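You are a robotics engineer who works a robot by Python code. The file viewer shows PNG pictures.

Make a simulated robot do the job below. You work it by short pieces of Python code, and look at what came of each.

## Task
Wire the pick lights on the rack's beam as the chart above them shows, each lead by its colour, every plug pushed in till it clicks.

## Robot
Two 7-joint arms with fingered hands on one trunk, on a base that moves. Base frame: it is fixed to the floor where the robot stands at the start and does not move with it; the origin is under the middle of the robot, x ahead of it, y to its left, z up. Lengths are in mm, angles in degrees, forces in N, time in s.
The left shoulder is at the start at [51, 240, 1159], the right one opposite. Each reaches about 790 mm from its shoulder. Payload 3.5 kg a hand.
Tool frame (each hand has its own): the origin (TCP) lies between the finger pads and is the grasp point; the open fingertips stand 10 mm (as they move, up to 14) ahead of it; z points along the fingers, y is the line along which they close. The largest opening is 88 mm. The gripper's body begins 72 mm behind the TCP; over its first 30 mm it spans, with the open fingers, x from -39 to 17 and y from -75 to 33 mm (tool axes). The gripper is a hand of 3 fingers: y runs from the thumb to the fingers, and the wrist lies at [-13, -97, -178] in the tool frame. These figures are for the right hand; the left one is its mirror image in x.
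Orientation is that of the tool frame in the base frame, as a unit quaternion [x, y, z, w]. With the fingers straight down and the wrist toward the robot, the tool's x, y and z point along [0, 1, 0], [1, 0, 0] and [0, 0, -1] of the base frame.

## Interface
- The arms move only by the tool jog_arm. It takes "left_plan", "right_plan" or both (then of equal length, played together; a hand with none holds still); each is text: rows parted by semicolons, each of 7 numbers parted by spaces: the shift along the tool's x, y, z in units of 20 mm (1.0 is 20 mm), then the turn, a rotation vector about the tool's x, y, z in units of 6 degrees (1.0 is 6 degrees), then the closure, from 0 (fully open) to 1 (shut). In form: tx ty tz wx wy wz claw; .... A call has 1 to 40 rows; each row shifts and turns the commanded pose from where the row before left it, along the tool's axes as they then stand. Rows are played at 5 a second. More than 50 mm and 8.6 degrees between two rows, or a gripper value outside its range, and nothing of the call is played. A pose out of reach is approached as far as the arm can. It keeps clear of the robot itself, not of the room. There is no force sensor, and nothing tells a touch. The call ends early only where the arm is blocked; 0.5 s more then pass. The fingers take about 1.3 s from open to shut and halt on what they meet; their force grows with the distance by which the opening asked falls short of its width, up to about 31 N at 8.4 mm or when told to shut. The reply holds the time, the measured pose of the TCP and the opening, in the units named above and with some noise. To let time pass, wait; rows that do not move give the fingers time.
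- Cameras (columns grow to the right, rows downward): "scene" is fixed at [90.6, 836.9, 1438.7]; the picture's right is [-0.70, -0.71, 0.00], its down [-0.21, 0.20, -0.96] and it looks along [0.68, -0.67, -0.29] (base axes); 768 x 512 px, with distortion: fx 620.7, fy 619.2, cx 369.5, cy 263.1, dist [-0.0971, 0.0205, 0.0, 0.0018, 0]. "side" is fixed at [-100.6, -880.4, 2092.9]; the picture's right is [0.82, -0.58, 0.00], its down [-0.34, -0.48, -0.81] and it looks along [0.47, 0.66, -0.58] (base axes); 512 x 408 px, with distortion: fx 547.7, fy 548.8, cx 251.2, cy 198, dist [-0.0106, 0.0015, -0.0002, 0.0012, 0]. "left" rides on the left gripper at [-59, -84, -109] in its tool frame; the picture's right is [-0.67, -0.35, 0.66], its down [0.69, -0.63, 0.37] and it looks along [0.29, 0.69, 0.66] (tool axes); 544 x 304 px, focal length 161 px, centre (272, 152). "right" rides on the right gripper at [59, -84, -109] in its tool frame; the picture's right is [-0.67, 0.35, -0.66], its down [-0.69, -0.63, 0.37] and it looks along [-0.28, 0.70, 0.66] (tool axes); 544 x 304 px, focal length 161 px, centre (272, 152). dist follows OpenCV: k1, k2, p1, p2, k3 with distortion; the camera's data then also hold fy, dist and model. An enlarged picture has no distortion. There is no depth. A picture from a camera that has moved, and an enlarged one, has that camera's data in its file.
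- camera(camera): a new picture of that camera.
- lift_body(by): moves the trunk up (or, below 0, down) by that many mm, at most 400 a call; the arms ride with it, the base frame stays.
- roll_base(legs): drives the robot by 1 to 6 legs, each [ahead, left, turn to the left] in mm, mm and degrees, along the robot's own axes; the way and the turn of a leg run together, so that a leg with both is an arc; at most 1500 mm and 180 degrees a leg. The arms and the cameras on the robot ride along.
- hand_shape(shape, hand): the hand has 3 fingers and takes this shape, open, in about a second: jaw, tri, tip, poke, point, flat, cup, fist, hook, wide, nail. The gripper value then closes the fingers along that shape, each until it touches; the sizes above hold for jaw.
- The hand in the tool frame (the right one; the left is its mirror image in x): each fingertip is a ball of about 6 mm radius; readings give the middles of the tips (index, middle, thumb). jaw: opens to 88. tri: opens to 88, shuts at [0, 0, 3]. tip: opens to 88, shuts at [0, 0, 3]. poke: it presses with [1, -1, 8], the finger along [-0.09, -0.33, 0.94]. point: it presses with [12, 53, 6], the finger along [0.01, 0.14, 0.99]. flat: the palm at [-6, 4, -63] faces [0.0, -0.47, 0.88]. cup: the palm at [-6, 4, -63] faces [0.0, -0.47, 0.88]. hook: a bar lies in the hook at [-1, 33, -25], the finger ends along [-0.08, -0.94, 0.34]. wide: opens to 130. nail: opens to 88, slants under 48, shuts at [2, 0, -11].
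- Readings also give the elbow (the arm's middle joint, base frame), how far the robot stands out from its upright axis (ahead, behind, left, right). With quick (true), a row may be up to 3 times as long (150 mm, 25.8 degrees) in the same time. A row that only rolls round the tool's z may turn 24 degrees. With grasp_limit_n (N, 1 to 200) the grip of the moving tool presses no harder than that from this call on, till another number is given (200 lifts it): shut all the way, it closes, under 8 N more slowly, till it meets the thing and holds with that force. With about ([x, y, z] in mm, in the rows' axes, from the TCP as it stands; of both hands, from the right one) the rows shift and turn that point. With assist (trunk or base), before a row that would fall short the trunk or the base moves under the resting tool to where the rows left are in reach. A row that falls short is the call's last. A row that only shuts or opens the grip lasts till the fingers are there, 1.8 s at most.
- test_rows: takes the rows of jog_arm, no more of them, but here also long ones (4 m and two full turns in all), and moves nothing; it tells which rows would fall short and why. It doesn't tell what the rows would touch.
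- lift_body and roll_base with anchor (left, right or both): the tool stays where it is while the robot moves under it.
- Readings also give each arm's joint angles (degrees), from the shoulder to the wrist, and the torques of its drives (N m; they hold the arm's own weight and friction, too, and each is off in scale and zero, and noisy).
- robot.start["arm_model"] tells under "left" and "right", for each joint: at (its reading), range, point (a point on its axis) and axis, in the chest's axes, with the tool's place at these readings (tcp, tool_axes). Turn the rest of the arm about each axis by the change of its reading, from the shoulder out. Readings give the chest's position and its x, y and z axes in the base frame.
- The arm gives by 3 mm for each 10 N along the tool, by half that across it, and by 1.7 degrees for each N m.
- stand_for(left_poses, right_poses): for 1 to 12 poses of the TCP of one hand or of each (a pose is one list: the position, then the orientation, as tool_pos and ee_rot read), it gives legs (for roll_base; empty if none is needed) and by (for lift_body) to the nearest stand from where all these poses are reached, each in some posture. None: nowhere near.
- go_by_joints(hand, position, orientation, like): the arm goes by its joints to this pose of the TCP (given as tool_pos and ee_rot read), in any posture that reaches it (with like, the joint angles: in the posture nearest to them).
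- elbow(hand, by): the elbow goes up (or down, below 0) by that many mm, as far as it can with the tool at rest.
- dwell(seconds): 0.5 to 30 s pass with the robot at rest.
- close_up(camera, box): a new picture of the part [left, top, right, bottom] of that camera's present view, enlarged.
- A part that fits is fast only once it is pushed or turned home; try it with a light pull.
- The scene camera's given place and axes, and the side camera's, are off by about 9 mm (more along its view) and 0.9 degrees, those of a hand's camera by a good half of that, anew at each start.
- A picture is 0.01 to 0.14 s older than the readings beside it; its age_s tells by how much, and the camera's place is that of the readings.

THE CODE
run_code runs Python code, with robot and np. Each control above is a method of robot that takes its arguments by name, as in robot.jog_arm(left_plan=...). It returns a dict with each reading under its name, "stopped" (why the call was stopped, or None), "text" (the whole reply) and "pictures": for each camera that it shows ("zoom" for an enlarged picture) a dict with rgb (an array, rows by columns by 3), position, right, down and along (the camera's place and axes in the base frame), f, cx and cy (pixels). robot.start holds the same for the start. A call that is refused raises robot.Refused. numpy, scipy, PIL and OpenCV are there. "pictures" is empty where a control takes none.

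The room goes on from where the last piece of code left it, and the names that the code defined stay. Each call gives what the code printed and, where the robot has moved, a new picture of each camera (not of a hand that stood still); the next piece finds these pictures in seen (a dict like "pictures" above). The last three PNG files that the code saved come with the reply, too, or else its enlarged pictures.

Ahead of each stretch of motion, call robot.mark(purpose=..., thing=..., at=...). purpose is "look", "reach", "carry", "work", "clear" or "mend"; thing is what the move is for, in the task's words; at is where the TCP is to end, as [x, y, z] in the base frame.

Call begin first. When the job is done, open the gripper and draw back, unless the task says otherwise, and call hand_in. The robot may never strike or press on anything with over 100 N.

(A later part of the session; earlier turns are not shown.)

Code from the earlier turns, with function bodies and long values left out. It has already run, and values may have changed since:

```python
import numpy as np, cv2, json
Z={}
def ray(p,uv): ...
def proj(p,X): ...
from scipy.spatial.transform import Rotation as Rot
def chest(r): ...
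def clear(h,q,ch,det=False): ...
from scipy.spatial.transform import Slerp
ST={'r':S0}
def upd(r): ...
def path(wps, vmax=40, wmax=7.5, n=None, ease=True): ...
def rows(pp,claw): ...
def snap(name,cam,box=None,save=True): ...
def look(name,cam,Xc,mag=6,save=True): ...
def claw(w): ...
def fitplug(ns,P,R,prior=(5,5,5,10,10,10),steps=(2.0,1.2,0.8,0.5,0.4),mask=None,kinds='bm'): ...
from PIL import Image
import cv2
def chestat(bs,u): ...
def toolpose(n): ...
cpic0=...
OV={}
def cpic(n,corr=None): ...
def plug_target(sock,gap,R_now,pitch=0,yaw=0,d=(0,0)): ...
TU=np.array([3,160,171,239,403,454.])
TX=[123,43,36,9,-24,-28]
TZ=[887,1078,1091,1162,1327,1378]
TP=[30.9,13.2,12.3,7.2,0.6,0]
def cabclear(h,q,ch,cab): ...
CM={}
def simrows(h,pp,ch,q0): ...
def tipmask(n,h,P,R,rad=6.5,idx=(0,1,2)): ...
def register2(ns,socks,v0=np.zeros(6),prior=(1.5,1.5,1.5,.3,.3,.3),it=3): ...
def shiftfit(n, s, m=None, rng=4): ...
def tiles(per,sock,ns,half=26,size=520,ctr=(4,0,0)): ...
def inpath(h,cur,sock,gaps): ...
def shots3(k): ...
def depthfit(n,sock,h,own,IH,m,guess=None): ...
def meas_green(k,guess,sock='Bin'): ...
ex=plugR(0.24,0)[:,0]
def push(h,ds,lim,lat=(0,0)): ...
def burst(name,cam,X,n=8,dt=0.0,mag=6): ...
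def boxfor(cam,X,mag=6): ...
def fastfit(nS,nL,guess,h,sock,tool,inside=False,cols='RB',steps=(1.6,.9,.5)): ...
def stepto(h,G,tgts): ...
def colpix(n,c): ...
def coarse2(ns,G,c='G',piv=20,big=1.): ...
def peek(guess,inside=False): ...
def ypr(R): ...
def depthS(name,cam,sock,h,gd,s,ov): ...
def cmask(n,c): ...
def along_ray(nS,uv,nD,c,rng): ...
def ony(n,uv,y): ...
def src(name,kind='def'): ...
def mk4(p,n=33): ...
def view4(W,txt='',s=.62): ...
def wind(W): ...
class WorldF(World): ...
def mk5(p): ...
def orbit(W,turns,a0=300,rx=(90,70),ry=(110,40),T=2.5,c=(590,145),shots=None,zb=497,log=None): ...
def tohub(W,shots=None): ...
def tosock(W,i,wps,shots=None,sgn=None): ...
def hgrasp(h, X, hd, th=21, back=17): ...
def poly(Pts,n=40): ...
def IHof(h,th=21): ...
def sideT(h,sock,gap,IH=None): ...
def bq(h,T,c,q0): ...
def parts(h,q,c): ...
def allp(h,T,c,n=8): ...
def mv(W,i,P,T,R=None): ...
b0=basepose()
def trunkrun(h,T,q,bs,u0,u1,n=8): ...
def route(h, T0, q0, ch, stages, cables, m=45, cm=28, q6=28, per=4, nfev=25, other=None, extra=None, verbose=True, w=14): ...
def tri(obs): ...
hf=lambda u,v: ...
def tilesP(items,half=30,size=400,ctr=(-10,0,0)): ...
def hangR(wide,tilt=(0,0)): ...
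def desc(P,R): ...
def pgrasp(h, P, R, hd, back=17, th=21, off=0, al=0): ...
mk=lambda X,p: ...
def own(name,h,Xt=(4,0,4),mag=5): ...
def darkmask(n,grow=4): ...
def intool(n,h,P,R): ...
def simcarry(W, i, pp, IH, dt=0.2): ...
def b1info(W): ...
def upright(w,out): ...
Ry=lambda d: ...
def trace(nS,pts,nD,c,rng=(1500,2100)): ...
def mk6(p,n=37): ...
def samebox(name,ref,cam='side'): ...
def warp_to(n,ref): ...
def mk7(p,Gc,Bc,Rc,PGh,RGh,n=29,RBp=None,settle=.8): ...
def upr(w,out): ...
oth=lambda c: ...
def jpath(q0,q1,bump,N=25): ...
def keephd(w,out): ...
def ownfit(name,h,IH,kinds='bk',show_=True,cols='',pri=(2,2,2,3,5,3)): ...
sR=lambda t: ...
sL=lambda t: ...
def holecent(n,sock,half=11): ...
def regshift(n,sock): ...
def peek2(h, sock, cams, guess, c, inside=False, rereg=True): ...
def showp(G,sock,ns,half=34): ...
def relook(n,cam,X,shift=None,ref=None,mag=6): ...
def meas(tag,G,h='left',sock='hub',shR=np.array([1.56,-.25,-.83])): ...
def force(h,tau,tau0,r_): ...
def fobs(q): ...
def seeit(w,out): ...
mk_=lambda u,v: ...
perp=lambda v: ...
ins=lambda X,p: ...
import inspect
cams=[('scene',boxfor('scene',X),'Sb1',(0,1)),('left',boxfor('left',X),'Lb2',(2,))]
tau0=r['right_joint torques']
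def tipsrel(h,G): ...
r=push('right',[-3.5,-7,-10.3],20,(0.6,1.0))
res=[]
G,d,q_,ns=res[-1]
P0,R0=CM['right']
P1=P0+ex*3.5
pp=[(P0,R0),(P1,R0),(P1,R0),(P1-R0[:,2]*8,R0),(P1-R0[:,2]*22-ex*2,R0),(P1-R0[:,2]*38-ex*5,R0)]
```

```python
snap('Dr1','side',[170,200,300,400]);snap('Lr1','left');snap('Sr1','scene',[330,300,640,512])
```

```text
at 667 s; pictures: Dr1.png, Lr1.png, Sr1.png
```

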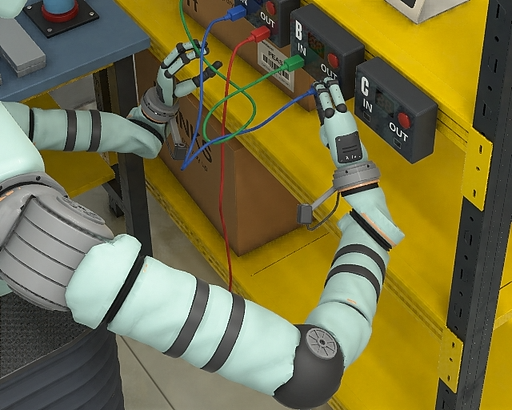

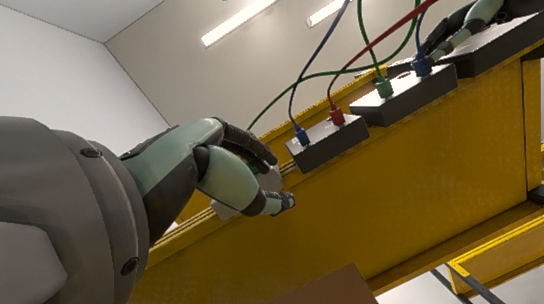

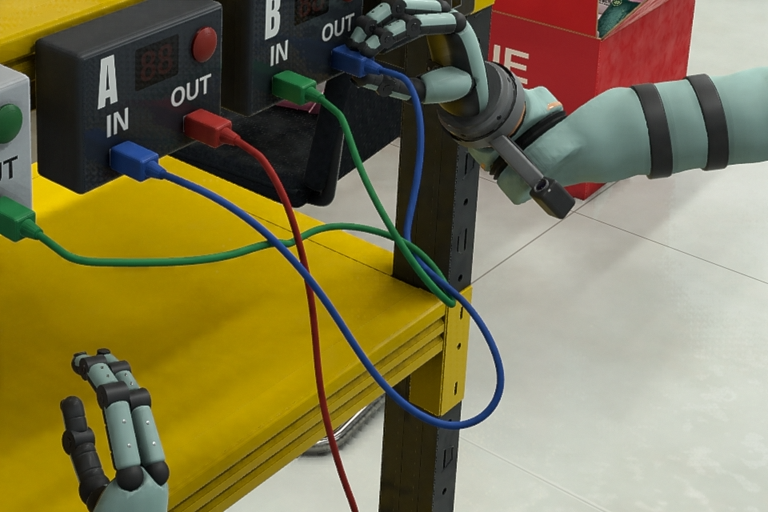

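```python
OV['Sr1']=OV['Sg5'];OV['Dr1']=OV['Da5']
def tr(nS,nD,c,pts,rng=(500,1300)):
    for u in pts:print('  ',u,along_ray(nS,np.array(u,float),nD,c,rng))
print('red');tr('Sr1','Dr1','R',[(260,160),(290,210),(304,260),(314,330),(322,400),(338,460),(352,505)])
print('blue');tr('Sr1','Dr1','B',[(210,195),(290,260),(350,345),(400,405),(455,425),(495,400),(497,360),(475,315),(440,275),(408,235),(420,160),(412,95)])
print('green');tr('Sr1','Dr1','G',[(90,261),(200,260),(320,229),(380,231),(450,295),(400,240),(370,180),(345,125)])
print('red from side');
for u in [(222,200),(226,250),(230,285)]:
    o,dv=ray(cpic('Dr1'),np.array(u,float));print([(o+dv*(z-o[2])/dv[2]).round().tolist() for z in (750,700,650,600)])
```

```text
red
   (260, 160) [[595.0, 224.0, 1059.0]]
   (290, 210) [[576.0, 218.0, 1031.0]]
   (304, 260) [[568.0, 213.0, 999.0]]
   (314, 330) [[423.0, 397.0, 1101.0], [560.0, 211.0, 953.0]]
   (322, 400) [[408.0, 410.0, 1081.0]]
   (338, 460) [[437.0, 355.0, 1006.0], [528.0, 225.0, 886.0], [546.0, 199.0, 862.0]]
   (352, 505) [[538.0, 192.0, 829.0]]
blue
   (210, 195) [[582.0, 283.0, 1063.0], [690.0, 160.0, 976.0]]
   (290, 260) [[549.0, 252.0, 1023.0], [617.0, 162.0, 957.0]]
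   (350, 345) [[525.0, 224.0, 966.0], [550.0, 186.0, 936.0]]
   (400, 405) [[500.0, 206.0, 929.0], [506.0, 197.0, 921.0]]
   (455, 425) [[474.0, 187.0, 918.0]]
   (495, 400) [[461.0, 168.0, 933.0]]
   (497, 360) [[359.0, 358.0, 1099.0], [465.0, 160.0, 954.0]]
   (475, 315) [[479.0, 165.0, 980.0], [486.0, 153.0, 971.0]]
   (440, 275) [[497.0, 177.0, 1003.0], [516.0, 145.0, 982.0]]
   (408, 235) [[511.0, 191.0, 1029.0], [551.0, 129.0, 989.0]]
   (420, 160) [[511.0, 184.0, 1075.0], [565.0, 98.0, 1025.0]]
   (412, 95) [[516.0, 188.0, 1114.0], [587.0, 78.0, 1058.0]]
green
   (90, 261) [[587.0, 372.0, 1056.0], [713.0, 251.0, 954.0], [753.0, 213.0, 921.0], [774.0, 193.0, 904.0]]
   (200, 260) [[564.0, 311.0, 1041.0], [638.0, 227.0, 976.0]]
   (320, 229) [[573.0, 191.0, 1009.0], [586.0, 174.0, 997.0]]
   (380, 231) [[494.0, 245.0, 1060.0], [514.0, 216.0, 1041.0], [539.0, 178.0, 1016.0], [562.0, 143.0, 993.0]]
   (450, 295) [[497.0, 164.0, 985.0], [507.0, 148.0, 973.0]]
   (400, 240) [[482.0, 245.0, 1059.0], [484.0, 241.0, 1057.0], [526.0, 176.0, 1014.0], [550.0, 138.0, 989.0]]
   (370, 180) [[506.0, 240.0, 1084.0], [555.0, 168.0, 1040.0], [564.0, 155.0, 1032.0]]
   (345, 125) [[523.0, 241.0, 1111.0], [591.0, 146.0, 1057.0]]
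red from side
[[564.0, 233.0, 750.0], [589.0, 275.0, 700.0], [614.0, 316.0, 650.0], [638.0, 358.0, 600.0]]
[[512.0, 140.0, 750.0], [534.0, 178.0, 700.0], [557.0, 216.0, 650.0], [580.0, 254.0, 600.0]]
[[479.0, 79.0, 750.0], [501.0, 115.0, 700.0], [522.0, 150.0, 650.0], [544.0, 186.0, 600.0]]
at 667 s; pictures: none, as the robot has not moved
```

```python
cR=poly([[625,224,1066],[595,224,1059],[576,218,1031],[560,211,953],[555,208,850],[555,205,700],[555,205,465]],50)
cB=poly([[625,287,1066],[582,283,1063],[549,252,1023],[525,224,966],[500,206,929],[474,187,918],[461,168,933],[465,160,954],[486,153,971],[516,145,982],[551,129,989],[565,98,1025],[587,78,1058],[610,74,1066]],50)
cG=poly([[625,384,1066],[587,372,1056],[564,311,1041],[573,191,1009],[562,143,993],[507,148,973],[550,138,989],[564,155,1032],[591,146,1057],[625,138,1066]],50)
r=ST['r'];ch=chest(r);q0=np.array(r['right_joint angles']);P0,R0=CM['right']
X2=np.array([555,205,480.])
W1=(P0-R0[:,2]*38,R0);q1=simrows('right',[W1],ch,q0)[-1]
Tst=hgrasp('right',X2+[0,0,160+30],108);Tst=(Tst[0]+np.array([25,-135,0]),Tst[1])
Wm=((W1[0]+Tst[0])/2+[-40,-40,0],Slerp([0,1],Rot.from_matrix([W1[1],Tst[1]]))(.5).as_matrix())
Tg=hgrasp('right',X2,148);Tp=(Tg[0]-60*np.array([np.cos(np.radians(148)),np.sin(np.radians(148)),0]),Tg[1])
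st=[('w',Wm,.01,.02),('w',Tst,.04,.08),('t',b0,240,80),('w',Tp,None,None),('w',Tg,None,None)]
wp,out=route('right',W1,q1,ch,st,[cR[:45],cB,cG],nfev=15)
```

```text
[39, 60, -61, 90, 19, 69, 30] [588, 21, 969] z [0.21, 0.97, -0.12] el [316, -298, 1030] (57, 19, 'lights') [179, 74, 110]
   [38, 61, -72, 88, 22, 63, 44] [559, 10, 875] z [0.08, 0.96, -0.27] el [307, -303, 1028] (131, 14, 'post') [183, 138, 146]
   [45, 51, -85, 74, 23, 55, 64] [570, 39, 782] z [-0.1, 0.93, -0.35] el [345, -261, 1007] (90, 19, 'shelf') [153, 201, 203]
   [52, 33, -101, 45, 20, 58, 91] [581, 67, 688] z [-0.29, 0.89, -0.36] el [383, -174, 975] (53, 19, 'shelf') [125, 239, 240]
   [55, 41, -97, 58, 22, 51, 86] [581, 67, 603] z [-0.29, 0.89, -0.36] el [403, -207, 893] (86, 19, 'shelf') [124, 285, 296]
   [58, 49, -92, 71, 25, 45, 81] [581, 67, 506] z [-0.29, 0.89, -0.36] el [423, -238, 794] (99, 12, 'post') [126, 262, 285]
   [71, 33, -106, 47, 7, 65, 92] [595, 120, 502] z [-0.57, 0.74, -0.36] el [475, -147, 789] (58, 12, 'post') [80, 237, 253]
   [82, 28, -105, 51, -7, 70, 98] [608, 172, 498] z [-0.79, 0.49, -0.36] el [511, -109, 827] (22, 11, 'shelf') [22, 212, 219]
   [73, 9, -102, 11, -23, 93, 94] [583, 188, 498] z [-0.79, 0.49, -0.36] el [465, -24, 766] (69, 10, 'shelf') [21, 184, 204]
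   [70, 6, -101, 10, -24, 91, 94] [557, 204, 498] z [-0.79, 0.49, -0.36] el [453, -14, 756] (93, 10, 'shelf') [23, 185, 208]
at 667 s; pictures: none, as the robot has not moved
```

```python
print(TU,TZ,TP,TX)
rl=ST['r'];ql=np.array(rl['left_joint angles'])
for u in (80,50,20,0):
    c=chestat(b0,u);o=trunkrun('left',CM['left'],ql,b0,240,u);print('u',u,'left',[clear('left',q,c_,True) for c_,q,ok in o[-2:]],o[-1][1].round(),o[-1][2])
    for hd in (120,148):
        print(' hd',hd);allp('right',hgrasp('right',X2,hd),c)
```

```text
[  3. 160. 171. 239. 403. 454.] [887, 1078, 1091, 1162, 1327, 1378] [30.9, 13.2, 12.3, 7.2, 0.6, 0] [123, 43, 36, 9, -24, -28]
u 80 left [(44, 5, 'bench'), (41, 5, 'bench')] [ 23.  25. -22.  87.  -8.  90. -36.] True
 hd 120
   49 {'q': [62, 32, -91, 64, 13, 37, 93], 'm': 55, 'room': (148, 10, 'shelf'), 'c2': 148, 'body': 232, 'el': [447.0, -154.0, 761.0]}
   39 {'q': [70, 31, -105, 64, -125, -42, -79], 'm': 39, 'room': (138, 9, 'shelf'), 'c2': 138, 'body': 237, 'el': [471.0, -140.0, 781.0]}
 hd 148
u 50 left [(41, 5, 'bench'), (47, 5, 'bench')] [ 23.  26. -21.  90.  -8.  90. -36.] True
 hd 120
   63 {'q': [62, 40, -83, 79, 6, 26, 101], 'm': 63, 'room': (150, 12, 'shelf'), 'c2': 150, 'body': 237, 'el': [451.0, -190.0, 730.0]}
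   45 {'q': [36, 24, -36, 79, 119, -47, -5], 'm': 45, 'room': (150, 12, 'shelf'), 'c2': 150, 'body': 184, 'el': [341.0, -153.0, 650.0]}
 hd 148
   37 {'q': [71, 27, -82, 52, -37, 66, 114], 'm': 50, 'room': (90, 10, 'shelf'), 'c2': 90, 'body': 253, 'el': [487.0, -116.0, 735.0]}
   30 {'q': [54, 15, -33, 51, 132, -88, -5], 'm': 32, 'room': (103, 12, 'shelf'), 'c2': 103, 'body': 225, 'el': [422.0, -89.0, 675.0]}
u 20 left [(46, 5, 'bench'), (60, 4, 'bench')] [ 24.  27. -20.  93.  -9.  89. -37.] True
 hd 120
   52 {'q': [61, 45, -74, 92, -10, 17, 120], 'm': 52, 'room': (149, 9, 'post'), 'c2': 149, 'body': 238, 'el': [450.0, -217.0, 695.0]}
   52 {'q': [38, 30, -37, 91, 112, -43, 6], 'm': 52, 'room': (150, 12, 'shelf'), 'c2': 150, 'body': 192, 'el': [349.0, -179.0, 619.0]}
 hd 148
   54 {'q': [80, 37, -90, 69, -25, 55, 117], 'm': 55, 'room': (81, 9, 'shelf'), 'c2': 81, 'body': 257, 'el': [519.0, -150.0, 730.0]}
   27 {'q': [95, 33, -119, 69, -137, -58, -55], 'm': 27, 'room': (56, 9, 'shelf'), 'c2': 56, 'body': 253, 'el': [556.0, -112.0, 781.0]}
u 0 left [(55, 5, 'bench'), (65, 4, 'bench')] [ 24.  27. -20.  95.  -9.  89. -37.] True
 hd 120
   45 {'q': [63, 49, -74, 99, -11, 13, 124], 'm': 45, 'room': (144, 9, 'post'), 'c2': 144, 'body': 237, 'el': [459.0, -229.0, 682.0]}
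   47 {'q': [35, 26, -30, 97, 103, -49, 16], 'm': 47, 'room': (150, 12, 'shelf'), 'c2': 150, 'body': 180, 'el': [334.0, -170.0, 587.0]}
 hd 148
   53 {'q': [84, 41, -92, 77, -21, 50, 119], 'm': 53, 'room': (77, 9, 'shelf'), 'c2': 77, 'body': 255, 'el': [534.0, -164.0, 727.0]}
   33 {'q': [52, 22, -30, 76, 126, -85, 11], 'm': 38, 'room': (103, 12, 'shelf'), 'c2': 103, 'body': 220, 'el': [417.0, -127.0, 603.0]}
at 667 s; pictures: none, as the robot has not moved
```

```python
P0,R0=CM['right'];P1=P0+ex*3.5
W1=(P1-R0[:,2]*38-ex*4,R0)
Tst=(np.array([575,70,725.]),hgrasp('right',X2,110)[1])
Wm=(np.array([562,8,895.]),Slerp([0,1],Rot.from_matrix([W1[1],Tst[1]]))(.5).as_matrix())
pa=[(P0,R0),(P1,R0),(P1,R0)]
pb=path([(P1,R0),(P1-R0[:,2]*20-ex*1,R0),W1,Wm,Tst],vmax=36,wmax=7)
Qs=simrows('right',pb,ch,q0)
for q,T in list(zip(Qs,pb))[::2]:print(q.round().astype(int).tolist(),T[0].round(),clear('right',q,ch,True),[round(cabclear('right',q,ch,cb)) for cb in (cR,cB,cG)])
print([ (q.round().astype(int).tolist(),clear('right',q,c_,True)) for c_,q,ok in trunkrun('right',Tst,Qs[-1],b0,240,45,4)])
planA=rows(pa,[1,claw(33)])+'; '+rows(pb,[claw(33)]*5+[claw(40)]*(len(pb)-6))
print(robot.test_rows(right_plan=planA)['text'][:150],len(pb))
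```

```text
[48, 50, -54, 84, 14, 72, 19] [ 630.   69. 1065.] (6, 19, 'lights') [143, 14, 59]
[45, 56, -53, 87, 13, 76, 19] [ 616.   32. 1063.] (21, 19, 'lights') [177, 32, 94]
[41, 63, -56, 95, 20, 69, 27] [ 593.   19. 1032.] (37, 19, 'lights') [185, 44, 108]
[39, 65, -62, 96, 22, 65, 34] [573.  11. 973.] (62, 19, 'lights') [187, 77, 116]
[39, 64, -70, 92, 22, 62, 43] [563.   8. 910.] (108, 19, 'lights') [186, 117, 130]
[43, 62, -77, 87, 22, 58, 55] [562.  12. 857.] (124, 14, 'post') [180, 152, 157]
[47, 56, -85, 80, 22, 53, 68] [564.  28. 806.] (107, 19, 'shelf') [162, 186, 189]
[53, 48, -94, 69, 22, 50, 83] [569.  53. 754.] (69, 19, 'shelf') [136, 219, 220]
[55, 41, -100, 60, 21, 51, 92] [575.  70. 725.] (57, 19, 'shelf') [120, 215, 215]
[([55, 40, -100, 58, 21, 52, 92], (57, 19, 'shelf')), ([57, 46, -97, 68, 22, 47, 89], (61, 19, 'shelf')), ([59, 52, -93, 78, 25, 42, 85], (99, 12, 'post')), ([61, 58, -89, 86, 26, 37, 81], (99, 12, 'post'))]
every row is in reach
right fingertips at the last pose, as now bent (base frame): [[583.0, 76.0, 725.0], [584.0, 73.0, 714.0], [563.0, 67.0, 721.0]] 17
at 667 s; pictures: scene, side
```

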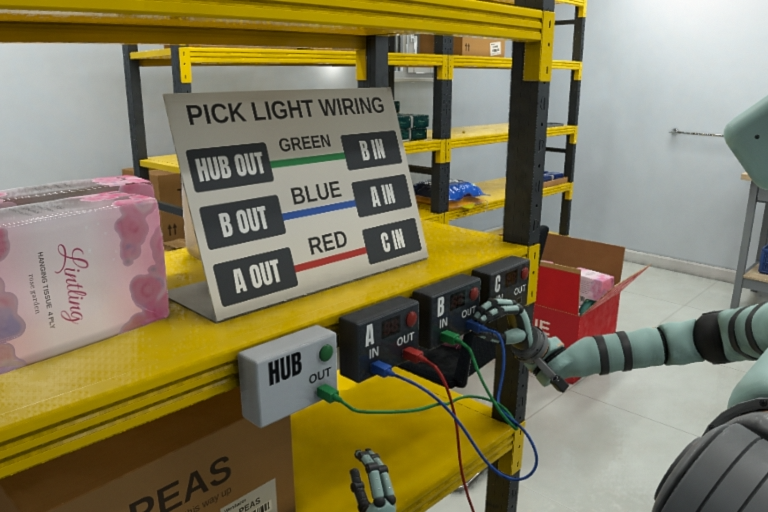

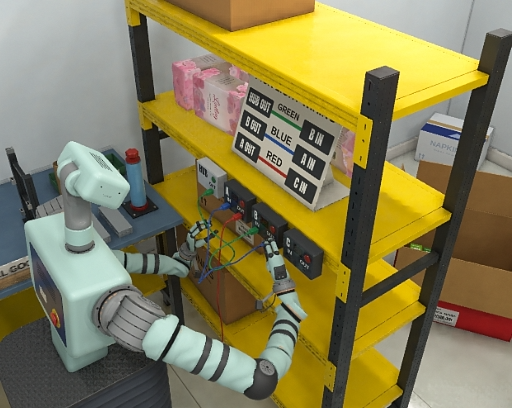

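```python
robot.mark(purpose='clear',thing='let go of the blue plug in B OUT',at=W1[0].tolist())
pw=path([(P1,R0),(P1-R0[:,2]*20-ex*1,R0),W1],vmax=18)
r=robot.jog_arm(right_plan=rows(pa,[1,claw(33)])+'; '+rows(pw,claw(33)),grasp_limit_n=14);upd(r);CM['right']=W1;print(r['time'],r['stopped'],r['right_tool_pos'],r['right_opening'])
G,d,q_,ns=peek2('right','Bout',cams,plug_target('Bout',-13,G[1]),'B',True,rereg=False);showp(G,'Bout',ns)
if r['stopped'] is None and d[0]>12:
    robot.mark(purpose='reach',thing="red lead's free plug",at=[575,70,530])
    pb=path([W1,Wm,Tst],vmax=40,wmax=7.5)
    r=robot.jog_arm(right_plan=rows(pb,claw(38)));upd(r);CM['right']=Tst;print(r['time'],r['stopped'],r['right_tool_pos'],r['right_joint angles'])
    if r['stopped'] is None:
        r=robot.lift_body(by=-195);upd(r);print(r['time'],r['stopped'],r['right_tool_pos'],r['right_joint angles'],r['left_tool_pos'],r['left_joint angles'],chest(r)[0])
```

```text
670.7 None [615.0, 31.8, 1063.5] 33.9
24 ([52, 54], 0.11) theta 15.7 nose-socket [14.2, 0.22, 0.04] yaw -0.4  nose-up 1.3  roll 88.1
674.0 None [573.7, 70.1, 725.6] [55.0, 40.9, -99.2, 60.0, 19.8, 50.6, 92.3]
676.9 None [573.0, 69.7, 532.6] [56.2, 61.5, -80.0, 93.6, 19.4, 30.1, 89.7] [617.4, 346.4, 757.6] [19.0, 21.0, -12.6, 97.7, -12.5, 80.5, -26.2] [206.1 168.9 941.8]
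at 677 s; pictures: scene, right, left, side, o1.png
```

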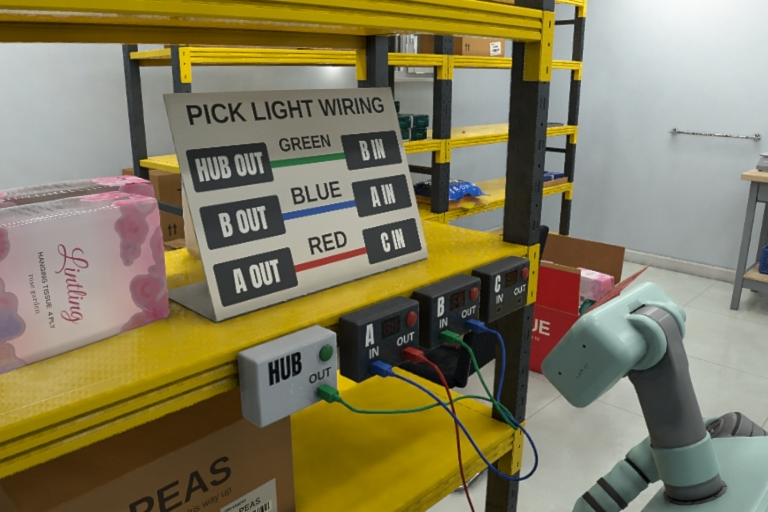

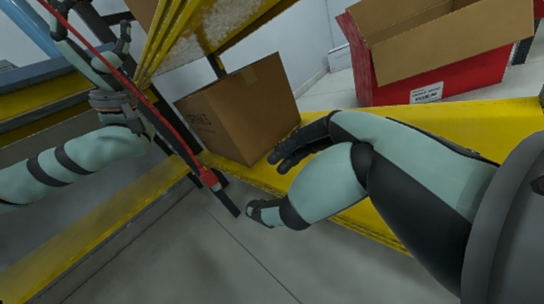

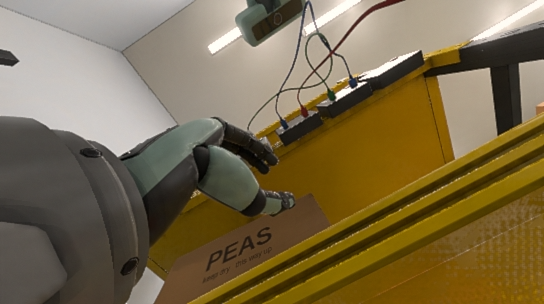

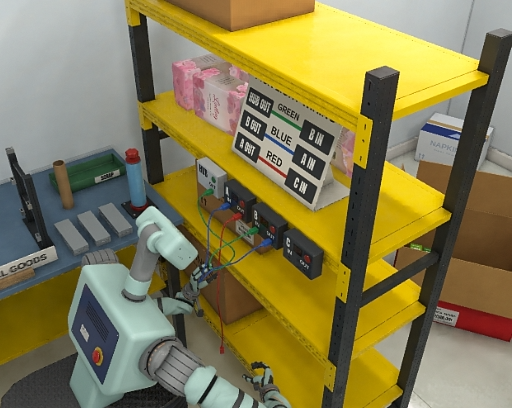

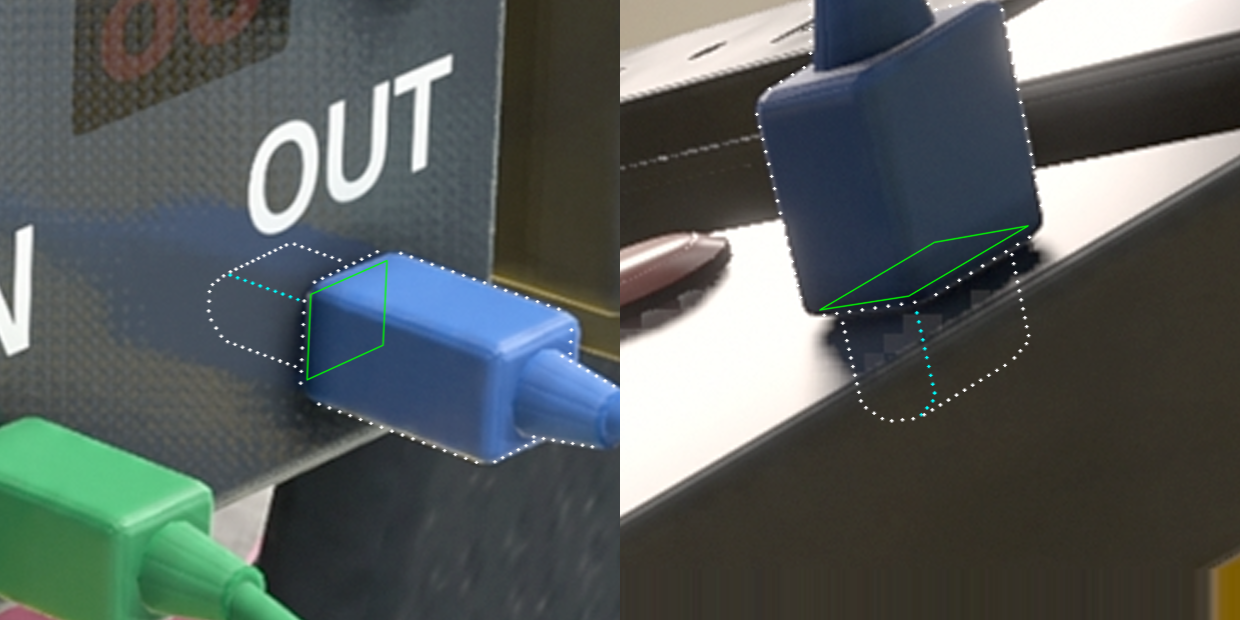

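```python
CM['right']=(Tst[0]+[0,0,-195],Tst[1]);CM['left']=(CM['left'][0]+[0,0,-195],CM['left'][1])
snap('Dr2','side',[222-43,350-34,222+43,350+34]);OV['Dr2']=OV['Da5']
snap('Rr2','right',[210-46,180-26,210+46,180+26])
print(Z['Dr2']['rgb'].shape,Z['Rr2']['rgb'].shape)
Image.fromarray(cv2.resize(Z['Rr2']['rgb'],None,fx=2,fy=2,interpolation=cv2.INTER_CUBIC)).save('o2.png')
Image.fromarray(cv2.resize(Z['Dr2']['rgb'],None,fx=2,fy=2,interpolation=cv2.INTER_CUBIC)).save('o1.png')
import os
for f in ('Dr2.png','Rr2.png'):os.remove(f)
```

```text
(410, 512, 3) (304, 544, 3)
at 677 s; pictures: o2.png, o1.png
```

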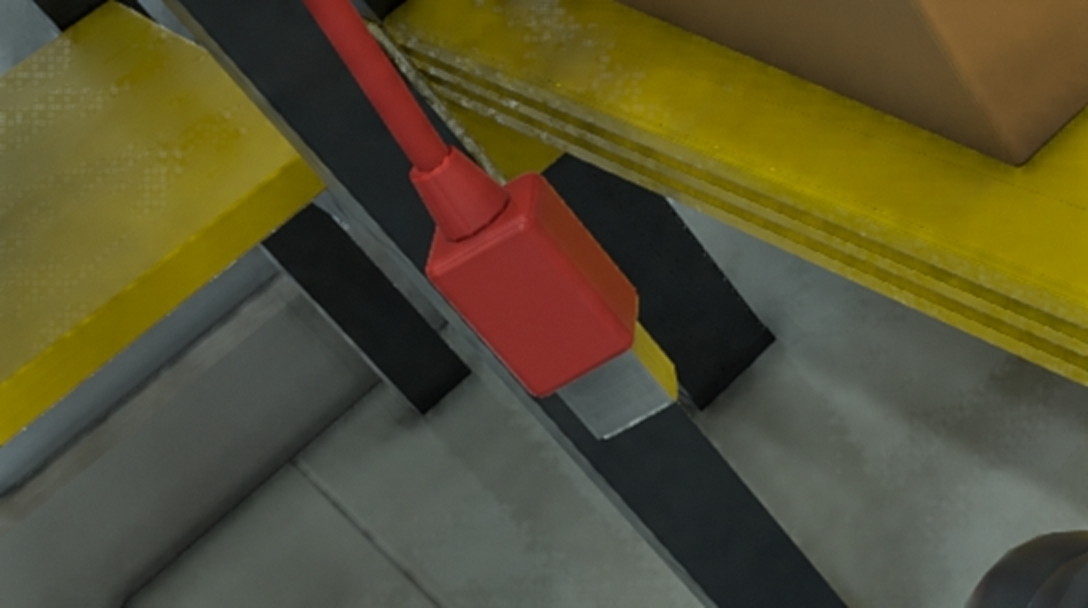

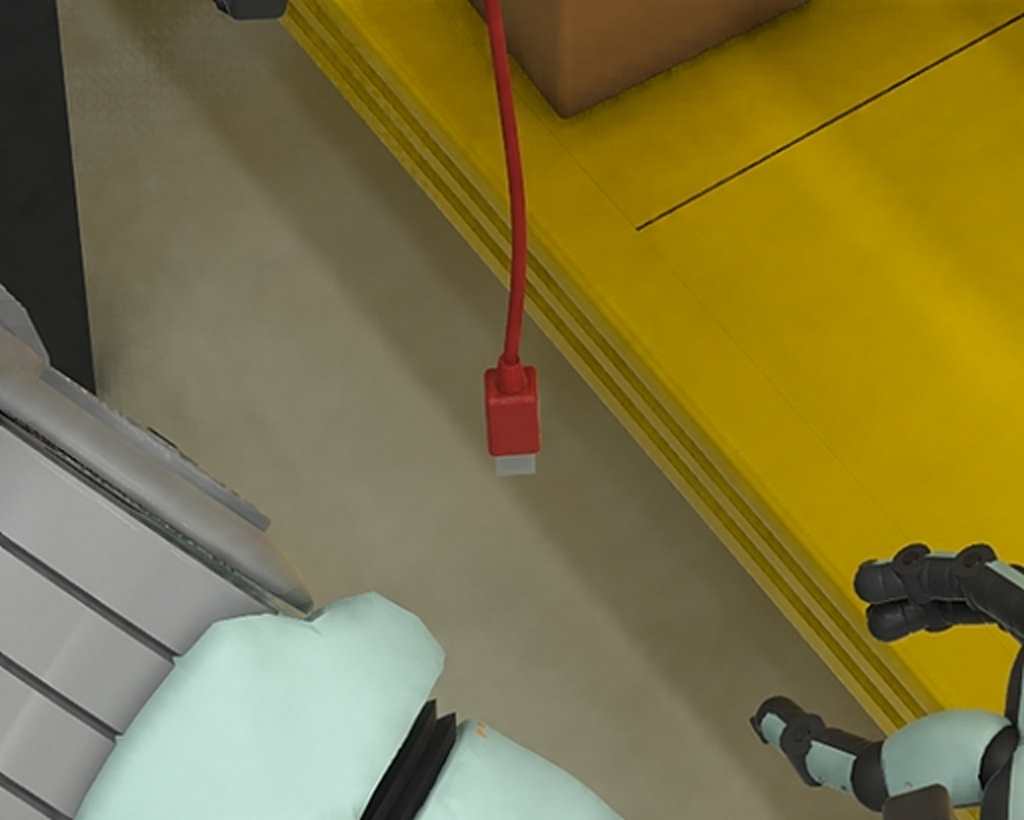

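```python
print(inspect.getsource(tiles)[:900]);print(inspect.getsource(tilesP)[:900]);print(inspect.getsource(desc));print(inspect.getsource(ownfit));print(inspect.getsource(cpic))
X,e=tri([('Dr2',hf(514,448)),('Rr2',hf(590,345))]);print(X,e)
Pr,Rr,info,_=fitplug(['Dr2','Rr2'],X,hangR(149,(0,0)),prior=(8,8,8,15,15,15),steps=(3,2,1.2,.8,.5,.4));print(Pr.round(1),Rr.round(2),info)
```

```text
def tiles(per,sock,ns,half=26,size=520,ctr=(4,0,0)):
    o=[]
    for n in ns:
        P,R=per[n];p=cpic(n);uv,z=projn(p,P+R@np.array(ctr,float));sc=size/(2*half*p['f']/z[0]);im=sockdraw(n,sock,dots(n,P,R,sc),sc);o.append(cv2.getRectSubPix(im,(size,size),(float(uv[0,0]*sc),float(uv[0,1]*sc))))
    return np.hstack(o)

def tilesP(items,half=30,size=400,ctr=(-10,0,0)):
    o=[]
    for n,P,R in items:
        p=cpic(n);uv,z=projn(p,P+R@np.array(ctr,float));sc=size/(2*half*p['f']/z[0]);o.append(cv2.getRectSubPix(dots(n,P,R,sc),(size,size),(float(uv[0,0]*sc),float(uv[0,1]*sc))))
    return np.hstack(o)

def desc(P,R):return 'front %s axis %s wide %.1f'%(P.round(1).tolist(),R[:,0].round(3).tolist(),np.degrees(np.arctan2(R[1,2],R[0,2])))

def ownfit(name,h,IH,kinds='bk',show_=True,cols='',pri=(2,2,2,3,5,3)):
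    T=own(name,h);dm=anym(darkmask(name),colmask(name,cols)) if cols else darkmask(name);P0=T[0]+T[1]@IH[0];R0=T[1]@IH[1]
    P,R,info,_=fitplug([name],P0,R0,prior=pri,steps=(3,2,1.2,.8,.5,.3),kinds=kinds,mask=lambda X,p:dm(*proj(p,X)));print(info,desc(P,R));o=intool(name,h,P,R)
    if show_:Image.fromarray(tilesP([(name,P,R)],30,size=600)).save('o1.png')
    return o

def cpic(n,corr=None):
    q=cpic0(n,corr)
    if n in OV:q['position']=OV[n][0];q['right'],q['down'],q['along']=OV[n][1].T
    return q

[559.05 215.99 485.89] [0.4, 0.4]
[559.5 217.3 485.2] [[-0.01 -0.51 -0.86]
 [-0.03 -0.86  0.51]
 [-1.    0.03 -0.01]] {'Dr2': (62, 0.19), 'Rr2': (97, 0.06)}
at 677 s; pictures: none, as the robot has not moved
```

```python
Image.fromarray(tilesP([('Dr2',Pr,Rr),('Rr2',Pr,Rr)],30,600)).save('o1.png');print(desc(Pr,Rr))
r=ST['r'];ch=chest(r);q0=np.array(r['right_joint angles']);print(ch[0],chestat(b0,45)[0])
cR=poly([[625,224,1066],[595,224,1059],[576,218,1031],[560,211,953],[555,208,850],[555,212,700],[562,214,570],[559,217,520],[559,217,472]],50)
for al in (0,-6):
    Tg=pgrasp('right',Pr,Rr,149,back=18,al=al);Tp=pgrasp('right',Pr,Rr,149,back=18,off=28,al=al);Tq=pgrasp('right',Pr,Rr,149,back=18,off=60,al=al)
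    pp=path([CM['right'],Tq,Tp],vmax=30,wmax=7)+[Tg];Qs=simrows('right',pp,ch,q0)
    for q,T in list(zip(Qs,pp))[1::2]+[(Qs[-1],Tg)]:print(q.round().astype(int).tolist(),T[0].round(),T[1][:,2].round(2),clear('right',q,ch,True),round(cabclear('right',q,ch,cR)))
    print(robot.test_rows(right_plan=rows(pp,claw(38)))['text'][:150],len(pp))
```

```text
front [559.5, 217.3, 485.2] axis [-0.007, -0.028, -1.0] wide 149.5
[206.1 168.9 941.8] [207.5  168.71 938.1 ]
[60, 59, -84, 89, 16, 34, 93] [581.  78. 527.] [-0.35  0.86 -0.36] (88, 12, 'post') 123
[73, 48, -95, 73, 6, 46, 100] [603. 116. 516.] [-0.52  0.77 -0.36] (57, 12, 'post') 95
[80, 35, -103, 54, -4, 63, 103] [612. 153. 508.] [-0.68  0.63 -0.37] (59, 10, 'shelf') 70
[82, 15, -109, 22, -16, 89, 99] [614. 187. 505.] [-0.81  0.46 -0.37] (48, 9, 'shelf') 53
[83, 22, -107, 41, -12, 74, 103] [586. 202. 505.] [-0.81  0.46 -0.37] (53, 9, 'shelf') 24
[83, 24, -106, 51, -10, 65, 105] [562. 216. 504.] [-0.81  0.46 -0.37] (64, 9, 'shelf') 8
every row is in reach
right fingertips at the last pose, as now bent (base frame): [[570.0, 240.0, 507.0], [574.0, 237.0, 494.0], [546.0, 196.0, 504.0 11
[60, 59, -84, 89, 16, 34, 93] [582.  79. 527.] [-0.35  0.86 -0.36] (87, 12, 'post') 122
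[73, 47, -95, 73, 6, 45, 100] [603. 120. 515.] [-0.52  0.77 -0.36] (61, 12, 'post') 91
[80, 33, -103, 54, -4, 62, 104] [610. 162. 506.] [-0.69  0.63 -0.37] (60, 9, 'shelf') 63
[82, 27, -105, 48, -7, 66, 104] [595. 194. 505.] [-0.75  0.55 -0.37] (57, 9, 'shelf') 35
[81, 29, -104, 59, -4, 55, 106] [562. 216. 504.] [-0.75  0.55 -0.37] (74, 9, 'shelf') 8
[81, 29, -104, 59, -4, 55, 106] [562. 216. 504.] [-0.75  0.55 -0.37] (74, 9, 'shelf') 8
every row is in reach
right fingertips at the last pose, as now bent (base frame): [[573.0, 238.0, 507.0], [577.0, 235.0, 494.0], [544.0, 197.0, 504.0 10
at 677 s; pictures: scene, side, o1.png
```

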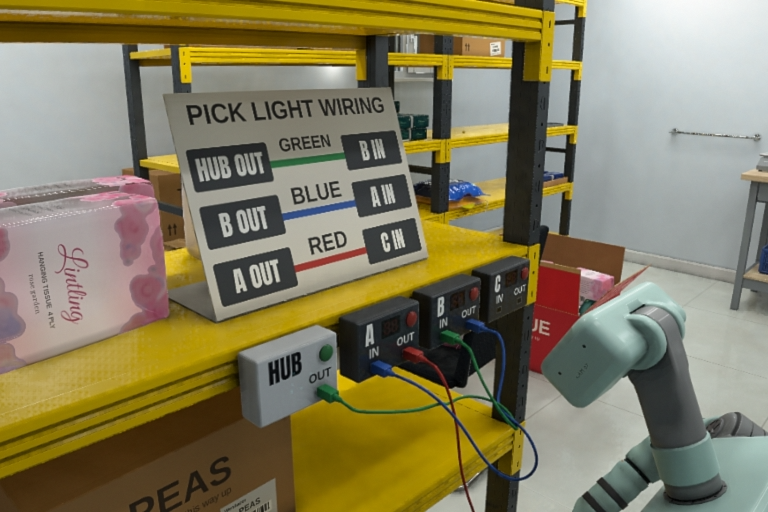

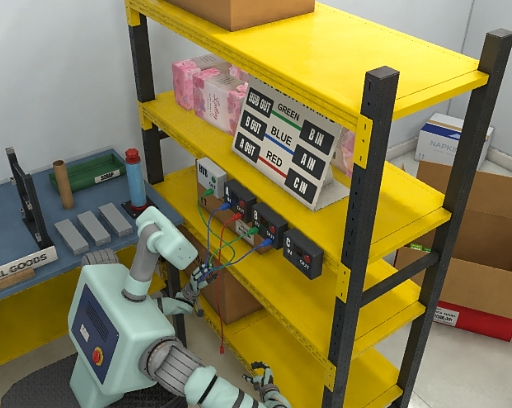

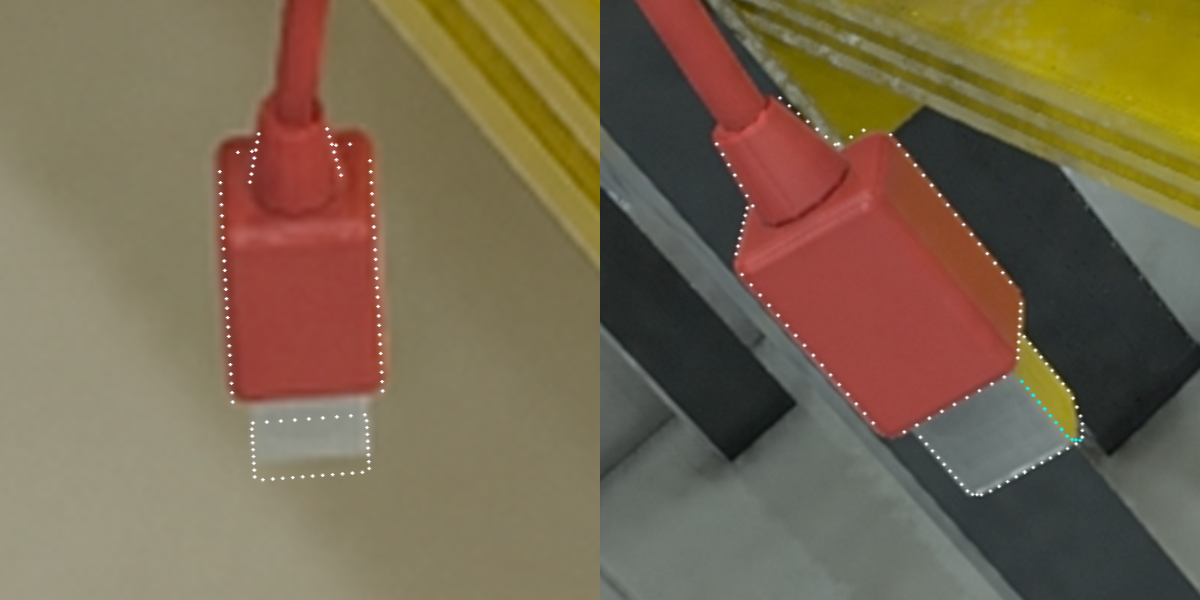

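```python
al=-3
Tp=pgrasp('right',Pr,Rr,149,back=18,off=28,al=al);Tq=pgrasp('right',Pr,Rr,149,back=18,off=50,al=al-5);Tq=(Tq[0]+[0,-14,0],Tq[1])
pp=path([CM['right'],Tq,Tp],vmax=30,wmax=7);Qs=simrows('right',pp,ch,q0)
print([(int(q[3]),clear('right',q,ch,True)[0],round(cabclear('right',q,ch,cR))) for q in Qs])
robot.mark(purpose='reach',thing="red lead's free plug",at=pgrasp('right',Pr,Rr,149,back=18,al=al)[0].tolist())
r=robot.jog_arm(right_plan=rows(pp,claw(34)));upd(r);CM['right']=Tp;print(r['time'],r['stopped'],Tp[0].round(1),r['right_tool_pos'],r['right_joint angles'],r['right_opening'])
look('Rr3','right',Pr+[0,0,8],3.2)
```

```text
[(91, 99, 129), (88, 88, 124), (82, 70, 113), (74, 59, 97), (66, 62, 79), (58, 68, 62), (49, 56, 47), (47, 56, 32), (47, 57, 24)]
679.6 None [585.3 200.8 504.6] [585.1, 199.3, 502.5] [82.5, 26.3, -105.4, 49.6, -9.3, 66.0, 104.8] 35.4
at 680 s; pictures: scene, right, side, Rr3.png
```

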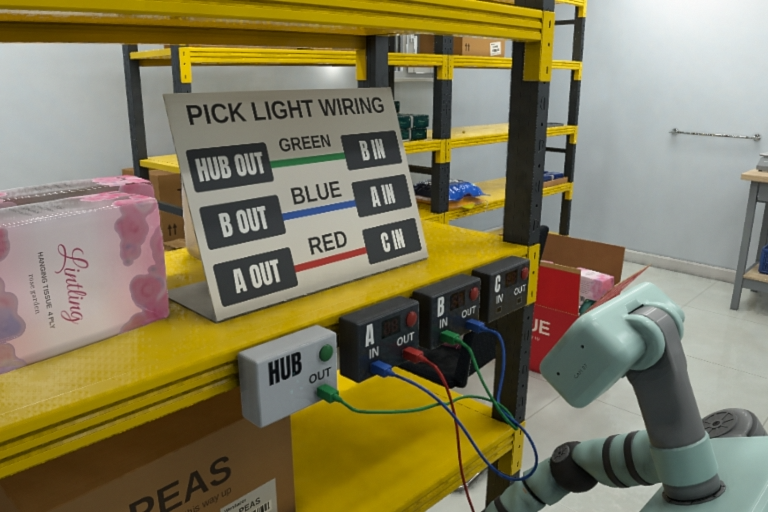

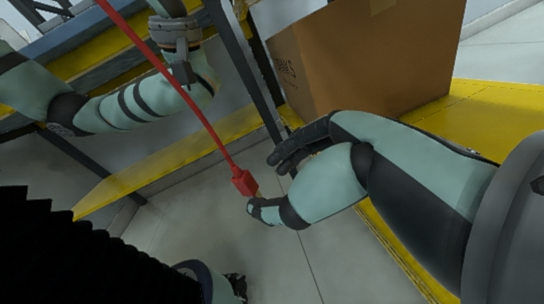

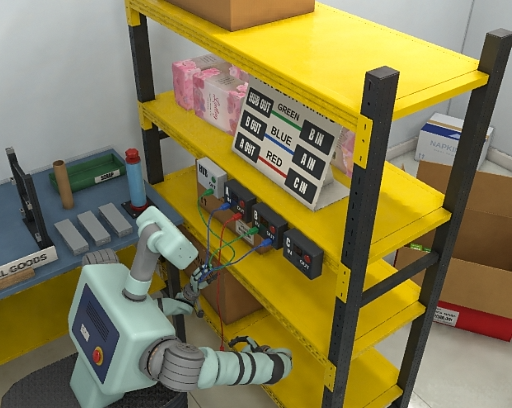

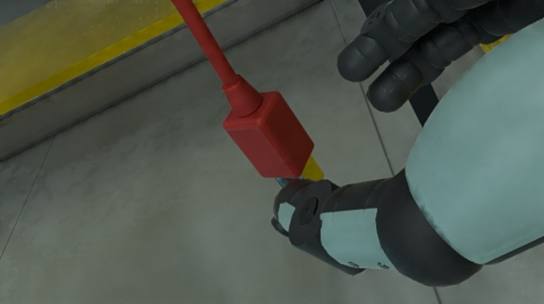

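```python
look('Rr4','right',Pr+[0,0,10],5,save=False);dm=darkmask('Rr4')
Pa,Ra,info,_=fitplug(['Rr4'],Pr,Rr,prior=(3,3,3,5,5,5),steps=(3,2,1.2,.8,.5,.3),kinds='bk',mask=lambda X,p:dm(*proj(p,X)));print(info,desc(Pa,Ra));oa=intool('Rr4','right',Pa,Ra)
Pb,Rb,info,_=fitplug(['Rr4','Rr2'],Pa,Ra,prior=(3,3,3,5,5,5),steps=(2,1.2,.8,.5,.3),kinds='bk',mask=lambda X,p:(np.allclose(p['position'],cpic('Rr4')['position']) and dm(*proj(p,X))));print(info,desc(Pb,Rb));ob=intool('Rr4','right',Pb,Rb)
Image.fromarray(tilesP([('Rr4',Pa,Ra),('Rr4',Pb,Rb)],30,600)).save('o1.png')
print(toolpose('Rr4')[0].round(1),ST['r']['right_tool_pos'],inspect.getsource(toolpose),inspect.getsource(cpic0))
```

```text
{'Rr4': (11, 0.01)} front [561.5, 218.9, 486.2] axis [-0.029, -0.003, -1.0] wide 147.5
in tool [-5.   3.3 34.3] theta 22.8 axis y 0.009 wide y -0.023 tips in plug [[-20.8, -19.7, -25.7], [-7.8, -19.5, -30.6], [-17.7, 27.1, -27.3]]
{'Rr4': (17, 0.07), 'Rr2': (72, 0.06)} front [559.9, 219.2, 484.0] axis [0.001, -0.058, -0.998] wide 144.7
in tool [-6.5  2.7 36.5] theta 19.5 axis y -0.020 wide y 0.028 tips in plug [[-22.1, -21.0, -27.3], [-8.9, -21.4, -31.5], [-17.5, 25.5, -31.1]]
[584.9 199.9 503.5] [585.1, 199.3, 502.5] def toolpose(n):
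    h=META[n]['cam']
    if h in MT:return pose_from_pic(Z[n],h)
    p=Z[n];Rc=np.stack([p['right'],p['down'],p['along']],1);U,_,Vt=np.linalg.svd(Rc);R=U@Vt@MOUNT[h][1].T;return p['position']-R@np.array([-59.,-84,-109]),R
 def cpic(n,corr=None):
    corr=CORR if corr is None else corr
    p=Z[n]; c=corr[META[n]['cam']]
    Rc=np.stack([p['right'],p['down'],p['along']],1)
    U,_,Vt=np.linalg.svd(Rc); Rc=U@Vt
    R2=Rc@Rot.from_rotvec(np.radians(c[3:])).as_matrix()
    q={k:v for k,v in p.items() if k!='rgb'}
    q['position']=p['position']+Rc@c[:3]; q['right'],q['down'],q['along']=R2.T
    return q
at 680 s; pictures: o1.png
```

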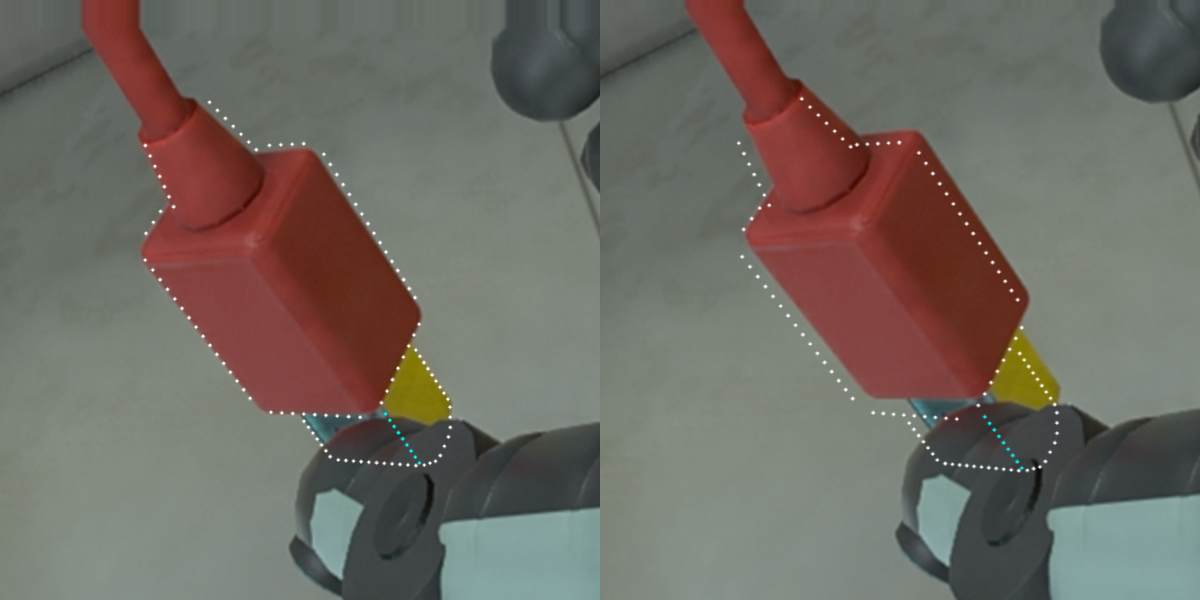

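```python
Pa,Ra,info,_=fitplug(['Rr4'],Pa,Ra,prior=(4,4,4,5,5,5),steps=(2,1.2,.8,.5,.3),kinds='bk');print(info,desc(Pa,Ra));oa=intool('Rr4','right',Pa,Ra)
Pb,Rb,info,_=fitplug(['Rr4','Rr2'],Pa,Ra,prior=(4,4,4,5,5,5),steps=(2,1.2,.8,.5,.3),kinds='bk');print(info,desc(Pb,Rb));ob=intool('Rr4','right',Pb,Rb)
Image.fromarray(tilesP([('Rr4',Pa,Ra),('Rr4',Pb,Rb)],30,600)).save('o1.png')
```

```text
{'Rr4': (71, 0.03)} front [560.7, 221.2, 484.0] axis [-0.011, -0.006, -1.0] wide 147.3
in tool [-6.3  4.7 36.9] theta 21.8 axis y 0.016 wide y -0.018 tips in plug [[-22.4, -18.5, -27.9], [-9.3, -18.2, -32.5], [-19.6, 28.3, -29.6]]
{'Rr4': (71, 0.1), 'Rr2': (72, 0.14)} front [560.3, 221.9, 482.8] axis [0.004, -0.055, -0.998] wide 145.4
in tool [-7.1  5.2 37.9] theta 19.5 axis y -0.015 wide y 0.015 tips in plug [[-23.0, -18.3, -28.8], [-9.8, -18.5, -33.0], [-18.6, 28.3, -32.0]]
at 680 s; pictures: o1.png
```

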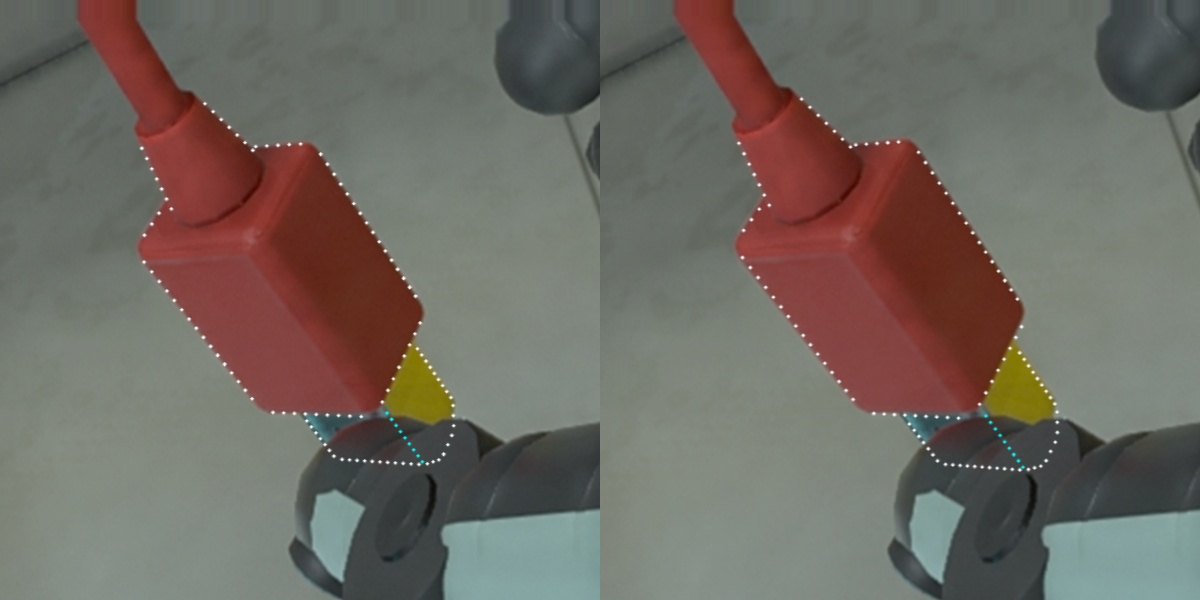

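```python
Tm=toolpose('Rr4');Tg=pgrasp('right',Pa,Ra,147,back=17.8,al=0)
rel=(Tm[1].T@(Tg[0]-Tm[0]),Tm[1].T@Tg[1]);print(rel[0].round(1),Rot.from_matrix(rel[1]).as_rotvec(degrees=True).round(1))
C0=CM['right'];Tc=(C0[0]+C0[1]@rel[0],C0[1]@rel[1])
mid=(C0[0]+C0[1]@(rel[0]*[.4,1,.4]),Tc[1])
pp=[C0,mid,((mid[0]+3*Tc[0])/4,Tc[1]),Tc]
r=robot.jog_arm(right_plan=rows(pp,[claw(34),claw(30),claw(27)]));upd(r);CM['right']=Tc;print(r['time'],r['stopped'],Tc[0].round(1),r['right_tool_pos'],r['right_opening'])
T=own('Rr5','right');Pc,Rc_,info,_=fitplug(['Rr5'],Pa,Ra,prior=(2,2,2,4,4,4),steps=(2,1.2,.8,.5,.3),kinds='bk',mask=lambda X,p:tipmask('Rr5','right',*T,7.3,(2,))(*proj(p,X)));print(info,desc(Pc,Rc_));oc=intool('Rr5','right',Pc,Rc_)
Image.fromarray(tilesP([('Rr5',Pc,Rc_)],30,600)).save('o1.png')
```

```text
[10.2  4.5 27.3] [ 0.6  0.8 -1.3]
680.7 None [563.5 220.7 503.9] [561.6, 220.9, 502.1] 25.9
{'Rr5': (58, 0.04)} front [561.2, 219.9, 485.4] axis [-0.004, -0.02, -1.0] wide 146.6
in tool [-16.3   0.4   8.1] theta 20.4 axis y -0.008 wide y 0.016 tips in plug [[-21.9, -16.7, 3.5], [-8.7, -18.2, -2.2], [-18.4, 16.7, -0.2]]
at 681 s; pictures: scene, right, side, o1.png
```

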